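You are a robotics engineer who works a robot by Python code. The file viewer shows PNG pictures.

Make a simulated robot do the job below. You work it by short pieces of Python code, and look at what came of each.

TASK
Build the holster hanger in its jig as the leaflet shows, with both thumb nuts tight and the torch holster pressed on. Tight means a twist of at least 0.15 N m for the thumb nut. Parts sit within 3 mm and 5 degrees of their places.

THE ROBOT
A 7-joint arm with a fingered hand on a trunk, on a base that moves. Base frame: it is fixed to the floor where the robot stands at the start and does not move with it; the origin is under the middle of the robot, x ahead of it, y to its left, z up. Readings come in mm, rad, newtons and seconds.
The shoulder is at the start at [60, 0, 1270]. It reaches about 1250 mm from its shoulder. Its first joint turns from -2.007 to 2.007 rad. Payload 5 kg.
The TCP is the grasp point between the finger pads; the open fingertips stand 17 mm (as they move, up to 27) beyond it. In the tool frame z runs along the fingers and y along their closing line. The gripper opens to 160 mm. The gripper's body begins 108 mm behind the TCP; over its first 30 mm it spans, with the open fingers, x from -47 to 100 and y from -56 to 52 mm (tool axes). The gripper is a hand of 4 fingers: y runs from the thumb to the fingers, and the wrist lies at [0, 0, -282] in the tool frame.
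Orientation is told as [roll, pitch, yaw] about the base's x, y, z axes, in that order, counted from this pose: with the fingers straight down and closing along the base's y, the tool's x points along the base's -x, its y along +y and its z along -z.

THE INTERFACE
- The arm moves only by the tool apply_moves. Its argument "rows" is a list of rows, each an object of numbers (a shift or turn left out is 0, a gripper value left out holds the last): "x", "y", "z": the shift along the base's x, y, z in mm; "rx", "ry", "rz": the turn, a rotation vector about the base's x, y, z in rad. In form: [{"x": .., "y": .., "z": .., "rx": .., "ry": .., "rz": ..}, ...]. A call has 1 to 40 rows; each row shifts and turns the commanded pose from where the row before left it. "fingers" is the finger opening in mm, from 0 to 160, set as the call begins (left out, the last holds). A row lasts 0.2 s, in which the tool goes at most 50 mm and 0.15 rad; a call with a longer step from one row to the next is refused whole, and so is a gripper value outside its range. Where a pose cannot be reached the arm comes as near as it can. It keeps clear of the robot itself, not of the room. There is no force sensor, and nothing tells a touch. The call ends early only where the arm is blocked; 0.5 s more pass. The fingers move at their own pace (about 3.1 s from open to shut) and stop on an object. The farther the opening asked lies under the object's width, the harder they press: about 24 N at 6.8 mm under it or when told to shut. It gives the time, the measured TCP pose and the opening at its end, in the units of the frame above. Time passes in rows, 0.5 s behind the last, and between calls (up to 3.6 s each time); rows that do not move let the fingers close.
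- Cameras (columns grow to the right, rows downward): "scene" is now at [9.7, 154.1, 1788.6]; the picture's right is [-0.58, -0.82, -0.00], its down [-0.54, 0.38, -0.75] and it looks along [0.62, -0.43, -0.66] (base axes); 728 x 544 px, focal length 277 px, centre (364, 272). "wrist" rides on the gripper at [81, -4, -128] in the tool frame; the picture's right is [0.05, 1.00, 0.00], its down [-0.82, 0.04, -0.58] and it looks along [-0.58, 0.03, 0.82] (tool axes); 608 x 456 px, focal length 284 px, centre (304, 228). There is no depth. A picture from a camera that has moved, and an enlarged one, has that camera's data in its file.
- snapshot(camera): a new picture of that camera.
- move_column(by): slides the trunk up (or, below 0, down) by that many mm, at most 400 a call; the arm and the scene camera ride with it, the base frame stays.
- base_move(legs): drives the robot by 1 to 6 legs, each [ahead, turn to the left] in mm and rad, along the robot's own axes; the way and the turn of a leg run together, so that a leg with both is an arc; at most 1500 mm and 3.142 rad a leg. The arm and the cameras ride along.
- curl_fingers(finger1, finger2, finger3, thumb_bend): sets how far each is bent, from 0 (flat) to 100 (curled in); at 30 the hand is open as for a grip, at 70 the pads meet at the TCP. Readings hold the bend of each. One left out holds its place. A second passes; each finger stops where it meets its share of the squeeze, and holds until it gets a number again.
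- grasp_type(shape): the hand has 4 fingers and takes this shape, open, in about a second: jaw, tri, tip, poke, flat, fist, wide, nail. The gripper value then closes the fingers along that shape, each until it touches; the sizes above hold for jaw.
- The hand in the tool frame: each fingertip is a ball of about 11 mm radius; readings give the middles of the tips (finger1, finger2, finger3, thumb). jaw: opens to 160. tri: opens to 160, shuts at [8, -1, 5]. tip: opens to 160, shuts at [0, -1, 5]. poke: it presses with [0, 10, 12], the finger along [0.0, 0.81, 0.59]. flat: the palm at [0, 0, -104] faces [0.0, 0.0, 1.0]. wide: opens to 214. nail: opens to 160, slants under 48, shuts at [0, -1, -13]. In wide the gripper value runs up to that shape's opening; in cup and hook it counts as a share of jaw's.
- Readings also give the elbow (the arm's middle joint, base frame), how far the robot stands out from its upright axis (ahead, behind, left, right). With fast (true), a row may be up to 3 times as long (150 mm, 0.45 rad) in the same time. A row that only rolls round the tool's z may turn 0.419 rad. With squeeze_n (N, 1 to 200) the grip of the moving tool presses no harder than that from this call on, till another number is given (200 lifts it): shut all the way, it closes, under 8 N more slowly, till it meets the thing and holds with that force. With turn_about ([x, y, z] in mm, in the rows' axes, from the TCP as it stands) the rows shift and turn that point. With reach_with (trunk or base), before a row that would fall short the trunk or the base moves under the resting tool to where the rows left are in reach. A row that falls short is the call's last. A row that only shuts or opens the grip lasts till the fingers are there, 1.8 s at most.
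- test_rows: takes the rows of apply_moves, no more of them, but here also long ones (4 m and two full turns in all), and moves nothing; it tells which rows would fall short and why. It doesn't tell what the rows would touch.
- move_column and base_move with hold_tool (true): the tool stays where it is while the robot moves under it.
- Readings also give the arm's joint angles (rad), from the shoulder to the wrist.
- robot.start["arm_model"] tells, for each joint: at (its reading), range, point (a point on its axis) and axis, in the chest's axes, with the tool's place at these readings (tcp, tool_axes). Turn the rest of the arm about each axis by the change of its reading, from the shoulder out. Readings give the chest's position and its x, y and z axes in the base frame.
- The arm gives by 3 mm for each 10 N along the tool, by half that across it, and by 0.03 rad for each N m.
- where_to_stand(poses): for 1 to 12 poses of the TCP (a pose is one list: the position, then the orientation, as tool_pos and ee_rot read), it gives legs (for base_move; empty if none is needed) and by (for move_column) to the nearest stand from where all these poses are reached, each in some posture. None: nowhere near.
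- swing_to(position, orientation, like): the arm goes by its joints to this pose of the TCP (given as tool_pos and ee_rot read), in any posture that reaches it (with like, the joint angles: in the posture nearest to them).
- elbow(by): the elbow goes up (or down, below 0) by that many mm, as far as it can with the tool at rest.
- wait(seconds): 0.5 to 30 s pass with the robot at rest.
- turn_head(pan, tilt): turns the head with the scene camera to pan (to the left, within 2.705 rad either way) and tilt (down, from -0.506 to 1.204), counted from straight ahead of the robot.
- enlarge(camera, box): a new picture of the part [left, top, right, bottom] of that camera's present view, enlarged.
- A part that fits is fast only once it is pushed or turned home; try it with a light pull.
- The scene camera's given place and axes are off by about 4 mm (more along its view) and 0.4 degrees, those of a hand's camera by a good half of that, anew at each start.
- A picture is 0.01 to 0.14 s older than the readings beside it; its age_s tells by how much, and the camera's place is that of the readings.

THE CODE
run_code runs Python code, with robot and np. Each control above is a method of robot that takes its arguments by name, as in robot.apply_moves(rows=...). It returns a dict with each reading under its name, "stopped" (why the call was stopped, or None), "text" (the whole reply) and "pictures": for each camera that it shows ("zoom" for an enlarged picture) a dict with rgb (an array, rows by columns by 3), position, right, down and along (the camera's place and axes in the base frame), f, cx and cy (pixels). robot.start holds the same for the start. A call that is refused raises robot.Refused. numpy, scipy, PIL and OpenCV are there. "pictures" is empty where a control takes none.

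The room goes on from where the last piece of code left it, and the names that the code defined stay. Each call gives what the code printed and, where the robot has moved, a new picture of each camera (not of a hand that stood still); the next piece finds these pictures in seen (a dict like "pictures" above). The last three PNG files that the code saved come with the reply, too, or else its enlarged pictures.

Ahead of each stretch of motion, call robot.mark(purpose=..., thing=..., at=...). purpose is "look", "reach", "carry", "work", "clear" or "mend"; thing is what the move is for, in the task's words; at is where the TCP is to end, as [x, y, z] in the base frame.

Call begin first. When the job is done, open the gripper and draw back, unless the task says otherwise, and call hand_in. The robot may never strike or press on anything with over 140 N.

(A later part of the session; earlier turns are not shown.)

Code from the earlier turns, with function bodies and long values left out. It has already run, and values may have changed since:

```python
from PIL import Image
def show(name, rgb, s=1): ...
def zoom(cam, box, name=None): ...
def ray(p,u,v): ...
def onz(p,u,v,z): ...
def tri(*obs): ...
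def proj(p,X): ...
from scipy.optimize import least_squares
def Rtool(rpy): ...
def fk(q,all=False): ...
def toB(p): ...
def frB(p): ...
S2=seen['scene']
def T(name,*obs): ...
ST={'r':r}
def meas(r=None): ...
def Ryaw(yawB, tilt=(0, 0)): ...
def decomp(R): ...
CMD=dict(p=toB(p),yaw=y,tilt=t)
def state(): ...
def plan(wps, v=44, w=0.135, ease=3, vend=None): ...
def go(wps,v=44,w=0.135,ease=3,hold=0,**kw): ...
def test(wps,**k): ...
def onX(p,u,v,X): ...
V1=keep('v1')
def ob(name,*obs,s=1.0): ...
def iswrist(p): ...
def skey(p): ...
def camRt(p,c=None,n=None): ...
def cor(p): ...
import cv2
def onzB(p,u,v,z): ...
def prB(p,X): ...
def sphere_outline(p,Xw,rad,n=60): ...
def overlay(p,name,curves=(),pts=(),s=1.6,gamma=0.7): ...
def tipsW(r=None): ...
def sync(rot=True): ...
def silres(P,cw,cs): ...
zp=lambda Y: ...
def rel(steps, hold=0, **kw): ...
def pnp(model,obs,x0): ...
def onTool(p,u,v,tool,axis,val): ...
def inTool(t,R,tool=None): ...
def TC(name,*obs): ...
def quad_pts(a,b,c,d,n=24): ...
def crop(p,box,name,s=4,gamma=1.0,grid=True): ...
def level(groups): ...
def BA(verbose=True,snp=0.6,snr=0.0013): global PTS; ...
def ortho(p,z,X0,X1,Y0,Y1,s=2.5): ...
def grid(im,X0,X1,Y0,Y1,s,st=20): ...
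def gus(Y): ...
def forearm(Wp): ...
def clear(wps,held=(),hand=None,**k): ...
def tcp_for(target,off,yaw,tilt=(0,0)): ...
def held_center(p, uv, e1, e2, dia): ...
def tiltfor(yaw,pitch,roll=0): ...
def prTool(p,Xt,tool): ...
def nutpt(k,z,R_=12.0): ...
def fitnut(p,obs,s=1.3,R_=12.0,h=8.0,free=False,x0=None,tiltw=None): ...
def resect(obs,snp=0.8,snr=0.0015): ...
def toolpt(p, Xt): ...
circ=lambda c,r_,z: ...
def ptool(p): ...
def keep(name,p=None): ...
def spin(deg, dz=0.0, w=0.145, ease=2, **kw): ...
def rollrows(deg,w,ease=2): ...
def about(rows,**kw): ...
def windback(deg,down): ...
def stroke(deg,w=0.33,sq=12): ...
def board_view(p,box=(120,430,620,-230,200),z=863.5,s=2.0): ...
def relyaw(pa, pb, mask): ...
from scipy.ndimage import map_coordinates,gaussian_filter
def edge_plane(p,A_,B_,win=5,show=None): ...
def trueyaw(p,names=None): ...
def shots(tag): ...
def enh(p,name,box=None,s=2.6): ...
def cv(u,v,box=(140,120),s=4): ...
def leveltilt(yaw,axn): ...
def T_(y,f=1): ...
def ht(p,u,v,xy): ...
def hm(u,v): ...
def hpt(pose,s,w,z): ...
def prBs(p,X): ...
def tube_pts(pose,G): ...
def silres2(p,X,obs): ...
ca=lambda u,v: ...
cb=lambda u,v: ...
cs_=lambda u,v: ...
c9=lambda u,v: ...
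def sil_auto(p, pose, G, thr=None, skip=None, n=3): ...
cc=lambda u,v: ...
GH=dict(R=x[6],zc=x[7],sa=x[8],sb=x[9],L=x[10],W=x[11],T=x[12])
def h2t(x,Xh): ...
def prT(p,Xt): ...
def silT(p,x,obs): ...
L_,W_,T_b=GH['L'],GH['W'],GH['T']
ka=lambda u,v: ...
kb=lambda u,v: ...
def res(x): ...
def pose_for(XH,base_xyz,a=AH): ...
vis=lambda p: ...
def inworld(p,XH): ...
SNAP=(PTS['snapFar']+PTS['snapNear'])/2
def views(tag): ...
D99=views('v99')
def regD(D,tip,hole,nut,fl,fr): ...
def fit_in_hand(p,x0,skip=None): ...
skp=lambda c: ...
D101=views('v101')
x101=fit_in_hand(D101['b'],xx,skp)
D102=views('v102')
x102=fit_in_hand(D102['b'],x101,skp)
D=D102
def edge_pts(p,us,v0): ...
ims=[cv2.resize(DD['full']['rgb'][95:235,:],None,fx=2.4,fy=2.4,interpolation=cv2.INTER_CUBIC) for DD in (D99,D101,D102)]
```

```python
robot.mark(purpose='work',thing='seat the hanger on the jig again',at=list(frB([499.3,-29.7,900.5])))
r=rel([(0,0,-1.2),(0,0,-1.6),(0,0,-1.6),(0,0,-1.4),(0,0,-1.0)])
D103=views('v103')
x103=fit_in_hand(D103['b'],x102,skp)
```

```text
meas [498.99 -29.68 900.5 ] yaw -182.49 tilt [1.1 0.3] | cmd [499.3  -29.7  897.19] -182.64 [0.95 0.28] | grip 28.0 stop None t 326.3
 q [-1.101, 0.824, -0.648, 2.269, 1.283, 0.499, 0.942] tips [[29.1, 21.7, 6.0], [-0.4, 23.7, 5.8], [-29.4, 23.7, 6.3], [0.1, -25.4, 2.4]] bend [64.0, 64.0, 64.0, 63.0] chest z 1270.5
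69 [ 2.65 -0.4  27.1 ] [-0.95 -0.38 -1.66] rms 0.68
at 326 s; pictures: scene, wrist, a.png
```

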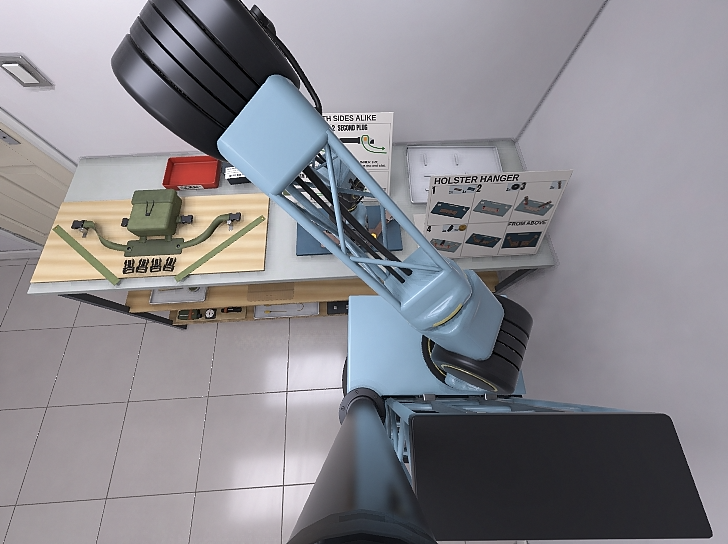

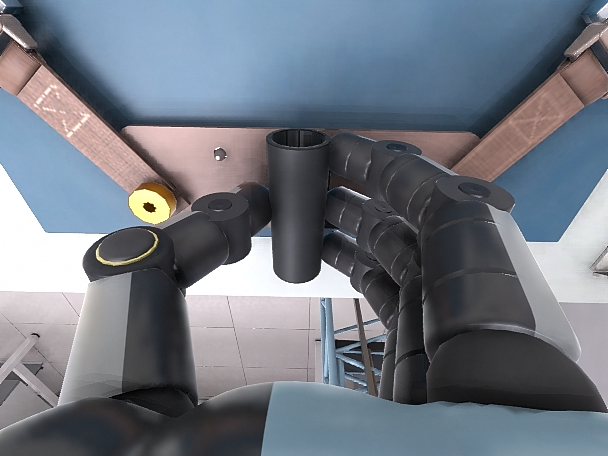

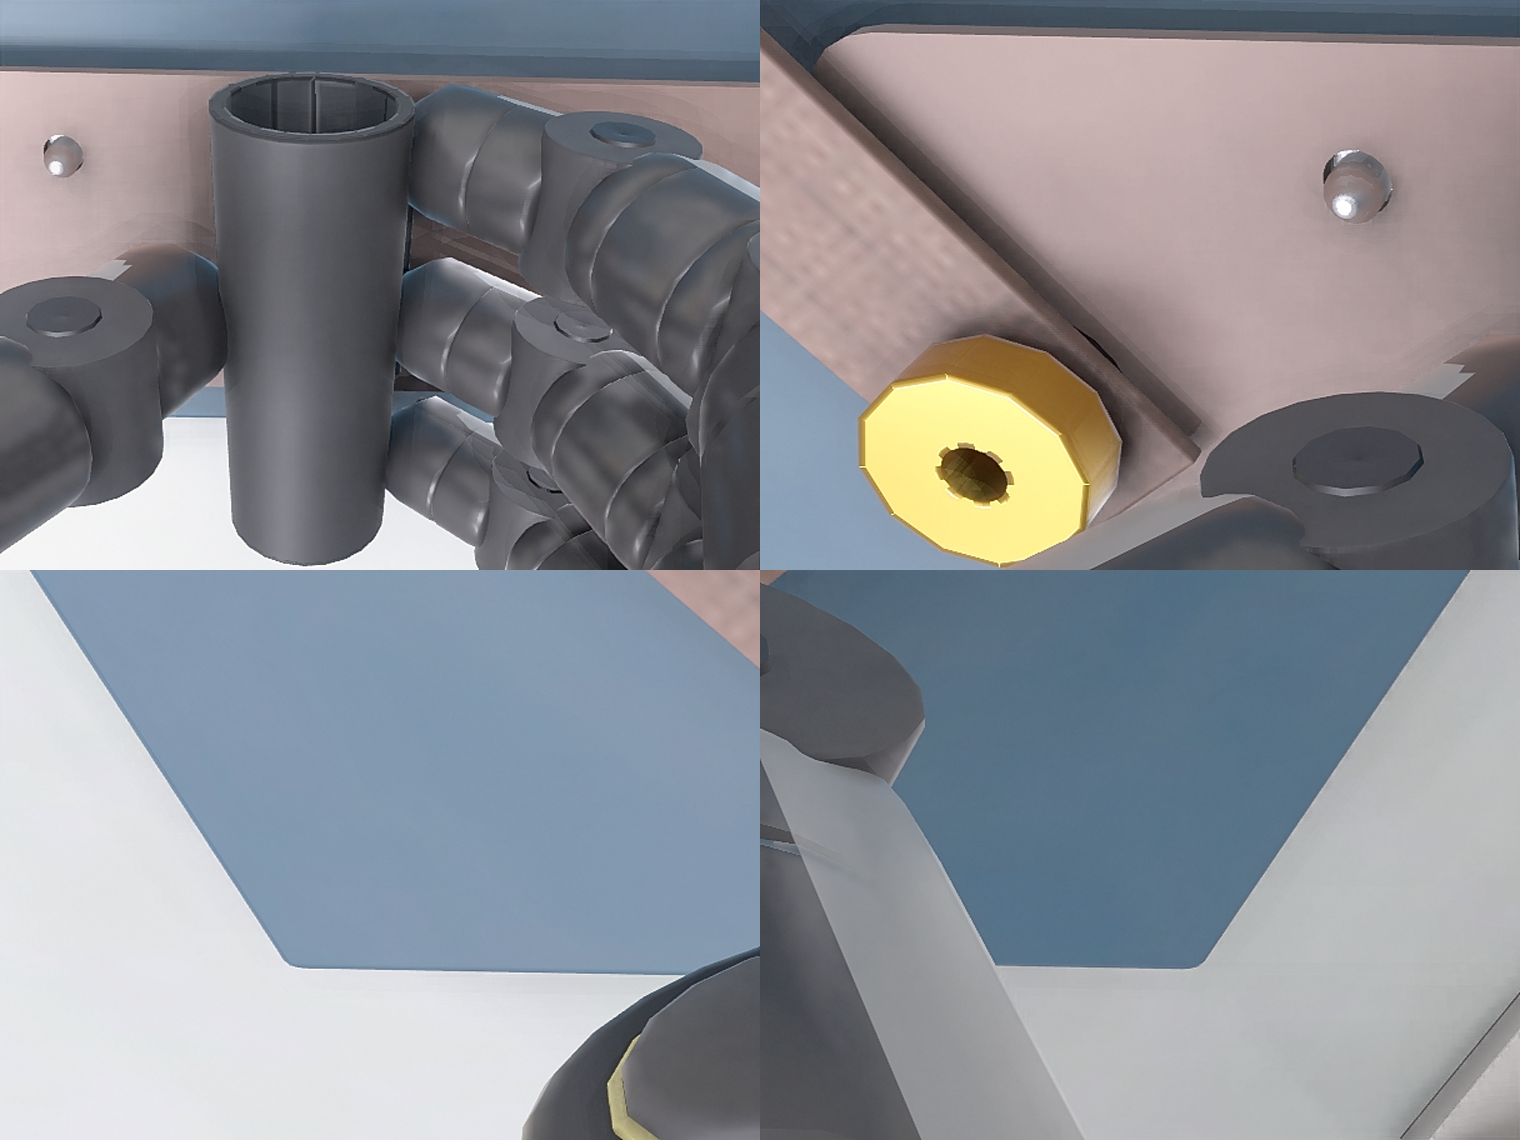

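```python
fin=np.array([535.,-30,1060])
robot.mark(purpose='clear',thing='torch holster',at=list(frB(fin)))
r=rel([(0,0,1.4),(0,0,1.2)],hold=1,fingers=48)
print('opening',r['grip_width'])
assert r['grip_width']>38
r=go([(499.3,-29.7,935,CMD['yaw'],0.5,0.1),(fin[0],fin[1],fin[2],-181,0,0)],v=36,fingers=130)
V104=keep('v104');V104a=keep('v104a',zoom('wrist',[90,0,310,165]));V104b=keep('v104b',zoom('wrist',[290,0,510,165]));V104c=keep('v104c',zoom('wrist',[200,70,400,220]))
overlay(V104a,'a.png',s=1.8);overlay(V104b,'b.png',s=1.8);overlay(V104c,'c.png',s=1.8)
```

```text
meas [499.23 -30.12 900.8 ] yaw -182.60 tilt [0.82 0.31] | cmd [499.3  -29.7  899.79] -182.64 [0.95 0.28] | grip 45.3 stop None t 327.4
 q [-1.108, 0.824, -0.653, 2.269, 1.274, 0.499, 0.955] tips [[30.0, 32.1, 7.4], [-0.6, 33.6, 7.5], [-30.3, 33.8, 6.7], [-0.5, -35.0, 3.2]] bend [59.0, 59.0, 59.0, 58.0] chest z 1270.3
opening 45.3
meas [ 534.11  -30.76 1061.9 ] yaw -181.00 tilt [-0.23 -0.11] | cmd [ 535.  -30. 1060.] -181.00 [-0.  0.] | grip 129.5 stop None t 329.4
 q [-1.344, 0.637, -1.014, 2.197, 0.819, 0.756, 1.3] tips [[30.6, 75.3, 7.2], [-0.2, 75.3, 7.7], [-30.8, 74.6, 7.1], [-0.2, -78.4, 4.0]] bend [38.0, 38.0, 38.0, 38.0] chest z 1270.3
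at 329 s; pictures: scene, wrist, a.png, b.png, c.png
```

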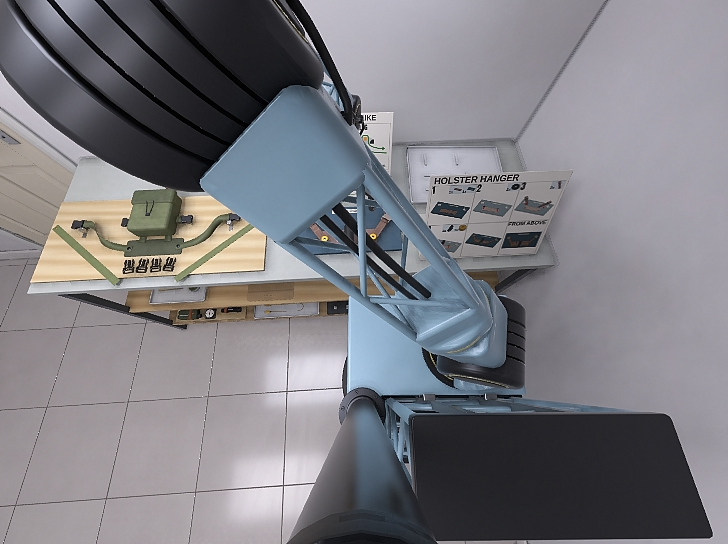

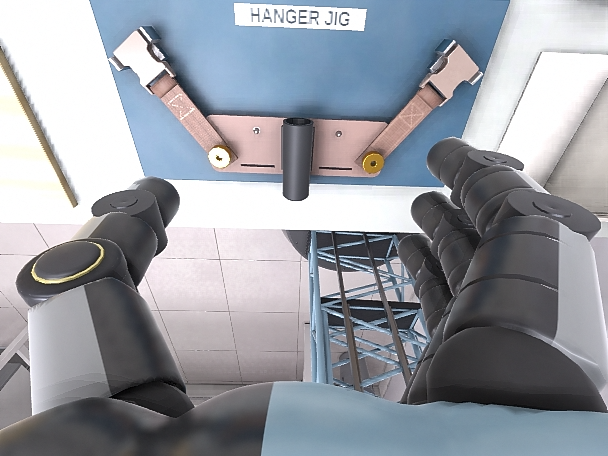

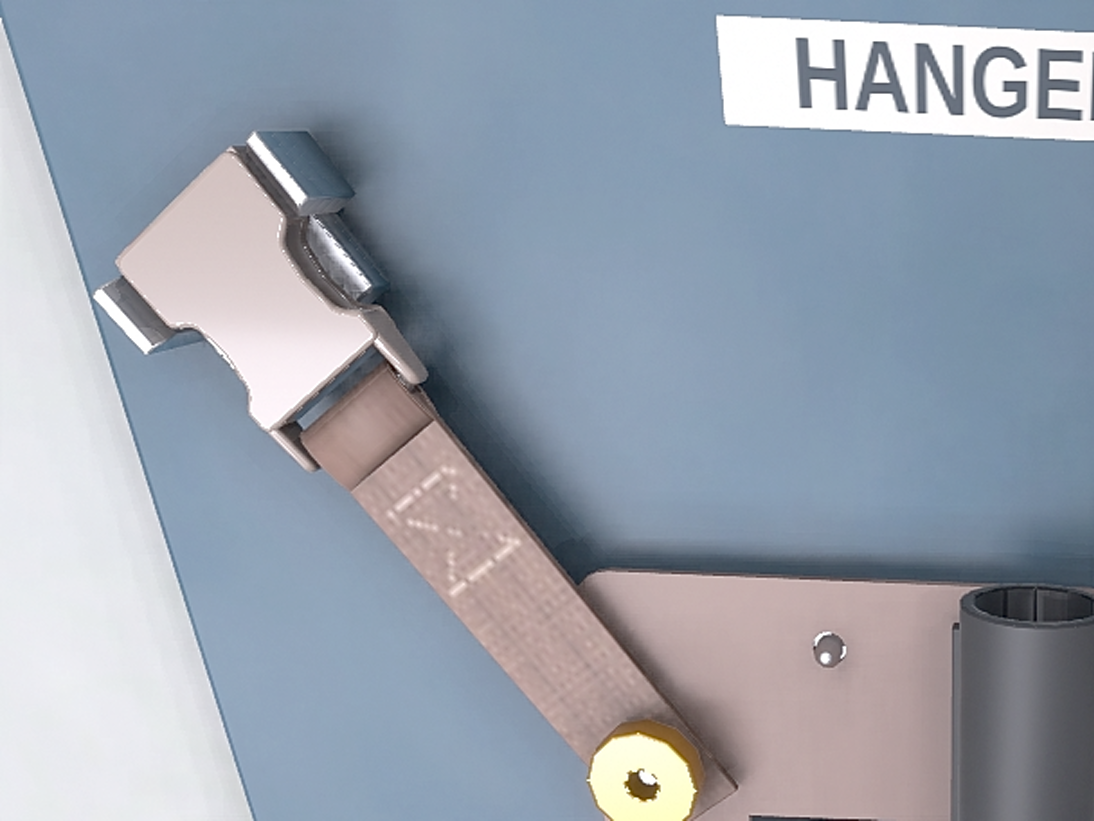

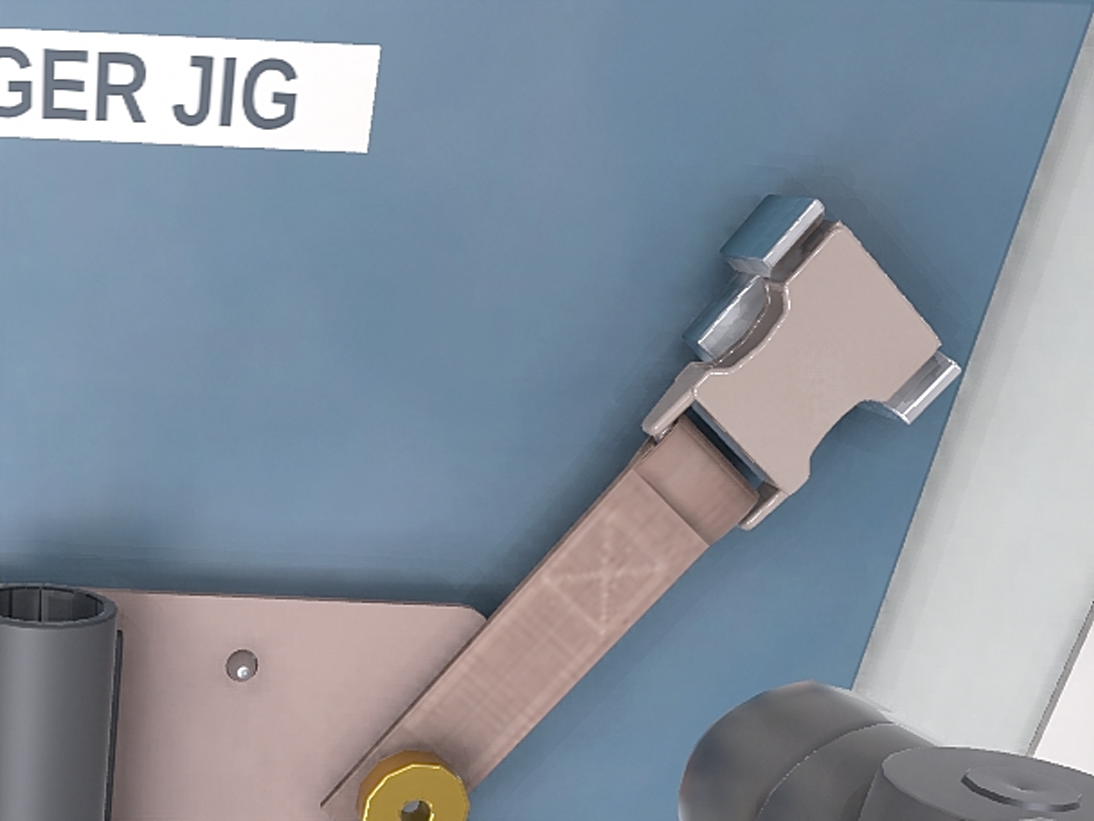

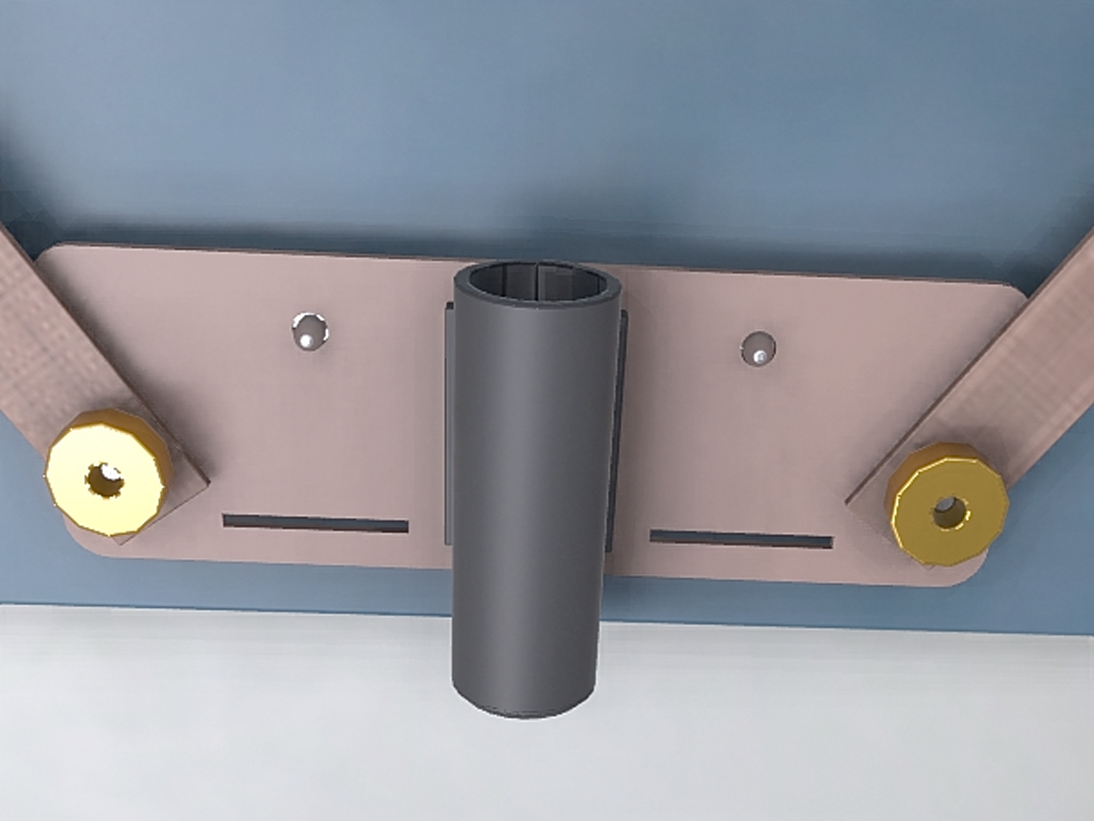

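```python
k=1.8
resect([('tipL',V104c,306/k,342/k),('tipR',V104c,761/k,357/k),('label lf',V104a,717/k,15/k),('label ln',V104a,725/k,125/k),('label rf',V104b,380/k,45/k),('label rn',V104b,367/k,153/k),('jig fl',V104,141.5,179.5)])
for n_,p,u,v,z in [('holeL',V104c,310,331,875.6),('holeR',V104c,758,348,875.6),('slotL o',V104c,223,520,875.6),('slotL i',V104c,409,527,875.6),('slotR i',V104c,650,536,875.6),('slotR o',V104c,833,542,875.6),('nutL',V104c,105,479,893.7),('nutR',V104c,950,513,893.7)]:
    print(n_,onzB(p,u/k,v/k,z),'ref',PTS.get(n_,PTS['studR']))
S=sil_auto(V104c,np.r_[SNAP[:2],179.45,874.2],GH,skip=lambda c:160<c[1]<312)
def res(x):
    e=[silres2(V104c,tube_pts(x,GH),S)*0.5]
    for (s,w,z),o in [((-L_/2,-W_/2,0),(446,303)),((L_/2,-W_/2,T_b),(444,545)),((-L_/2,W_/2,0),(628,310)),((L_/2,W_/2,T_b),(612,552))]: e.append(prB(V104c,hpt(x,s,w,z))-np.array(o)/k)
    return np.concatenate(e)
s_=least_squares(res,np.r_[SNAP[:2],179.45,874.2],loss='soft_l1');print('holster',s_.x,'snap centre',SNAP)
# straps: buckle end corners against the leaflet
for nm_,p,cs,lf in [('L',V104a,[(229,151),(115,264)],[(367,90),(272,139)]),('R',V104b,[(840,223),(942,345)],[(1171,48),(1228,92)])]:
    m=np.mean([onzB(p,u/k,v/k,886)[:2] for u,v in cs],0);ml=np.mean([hm(*q) for q in lf],0);st=PTS['stud'+nm_][:2]
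    print(nm_,'buckle end',m,'leaflet',ml,'angles',np.degrees(np.arctan2(*(m-st)[::-1])),np.degrees(np.arctan2(*(ml-st)[::-1])))
sc=robot.snapshot(camera='scene')['pictures']['scene']
Tn=zoom('scene',[390,130,520,227]);overlay(Tn,'a.png',s=1.5)
Image.fromarray(np.hstack([S2['rgb'],sc['rgb']])).save('b.png')
print('tray corners at start',onzB(V1,1037/2,185/2,864),onzB(V1,662/2,496/2,864),onzB(V1,418/2,321/2,864))
```

```text
resect [-0.67  0.24  1.64] [0.03 0.01 0.1 ] res [-0.76  0.07 -1.02 -0.77 -2.49  0.12 -0.87 -1.45  1.5   2.49  0.99  0.67
 16.17 -0.78]
holeL [521.03  15.64 875.6 ] ref [520.46  15.95 875.6 ]
holeR [520.23 -73.94 875.6 ] ref [519.75 -74.05 875.6 ]
slotL o [480.54  36.79 875.6 ] ref [479.6  37.4 875.6]
slotL i [480.04  -2.87 875.6 ] ref [478.94  -2.28 875.61]
slotR i [479.4  -54.72 875.6 ] ref [478.6  -54.49 875.69]
slotR o [479.1  -94.43 875.6 ] ref [478.41 -94.28 875.64]
nutL [496.31  55.42 893.7 ] ref [494.9  56.2 893.7]
nutR [ 493.84 -113.56  893.7 ] ref [ 493.27 -113.49  886.84]
holster [501.14 -28.93 179.08 872.5 ] snap centre [501.8  -28.71 879.6 ]
L buckle end [598.81 126.69] leaflet [596.41 126.87] angles 33.869958810059956 34.556757943842165
R buckle end [ 596.59 -186.31] leaflet [ 596.54 -188.1 ] angles -35.17775129677167 -35.84832701349796
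tray corners at start [ 915.98 -268.05  864.  ] [ 911.87 -643.07  864.  ] [ 637.31 -639.04  864.  ]
at 329 s; pictures: a.png, b.png
```

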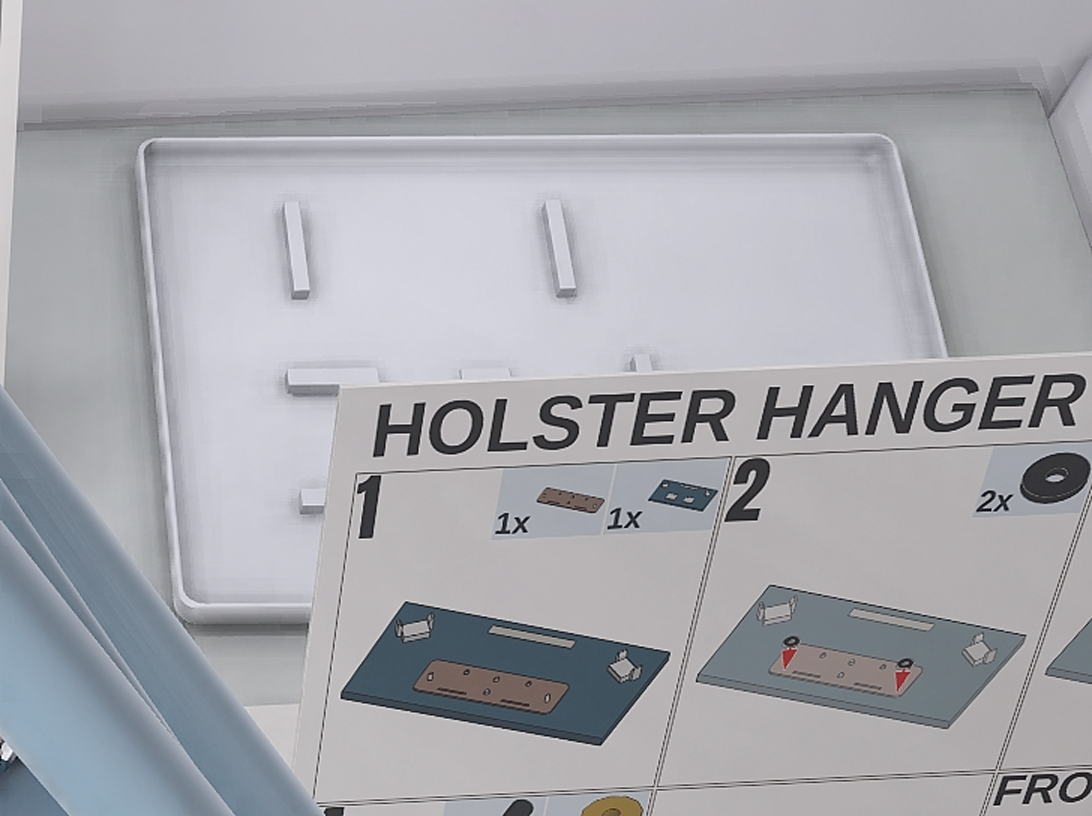

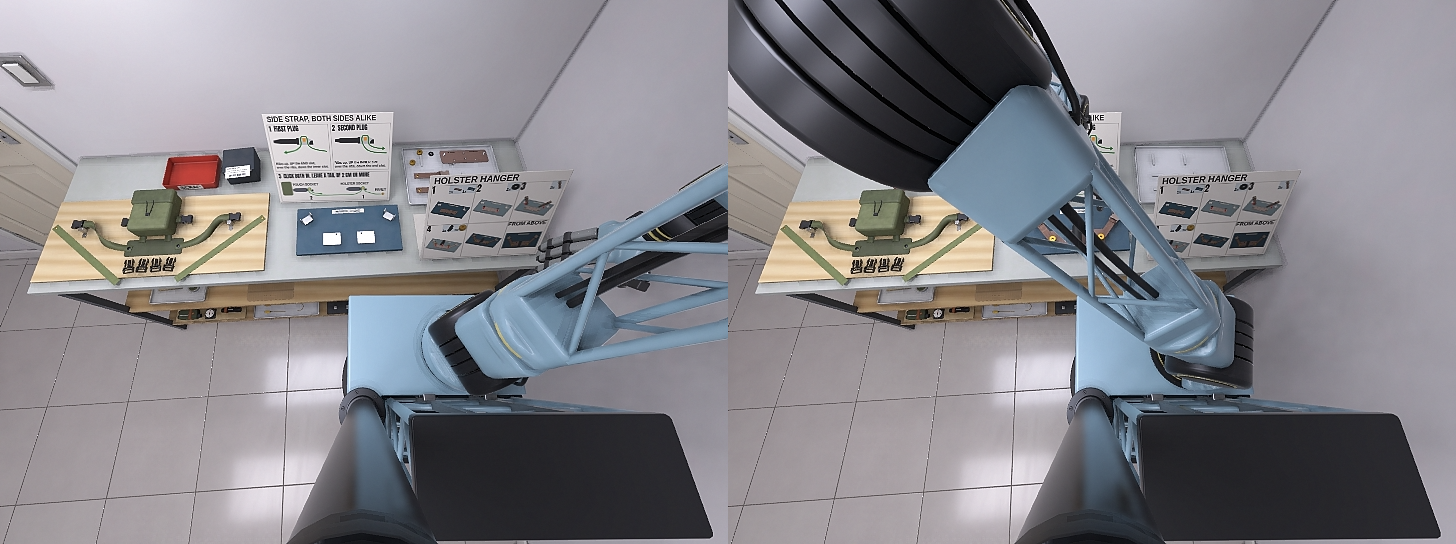

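```python
for u,v in [(138,138),(895,133)]: print(onzB(Tn,u/1.5,v/1.5,864))
print(ST['r']['grip_width'],CMD)
```

```text
[ 927.02 -288.18  864.  ]
[ 908.41 -668.11  864.  ]
129.5 {'p': array([ 535.,  -30., 1060.]), 'yaw': np.float64(-181.0), 'tilt': array([-0.,  0.])}
at 329 s; pictures: none, as the robot has not moved
```

Request:
hand_in()

```text
Handed in.
```

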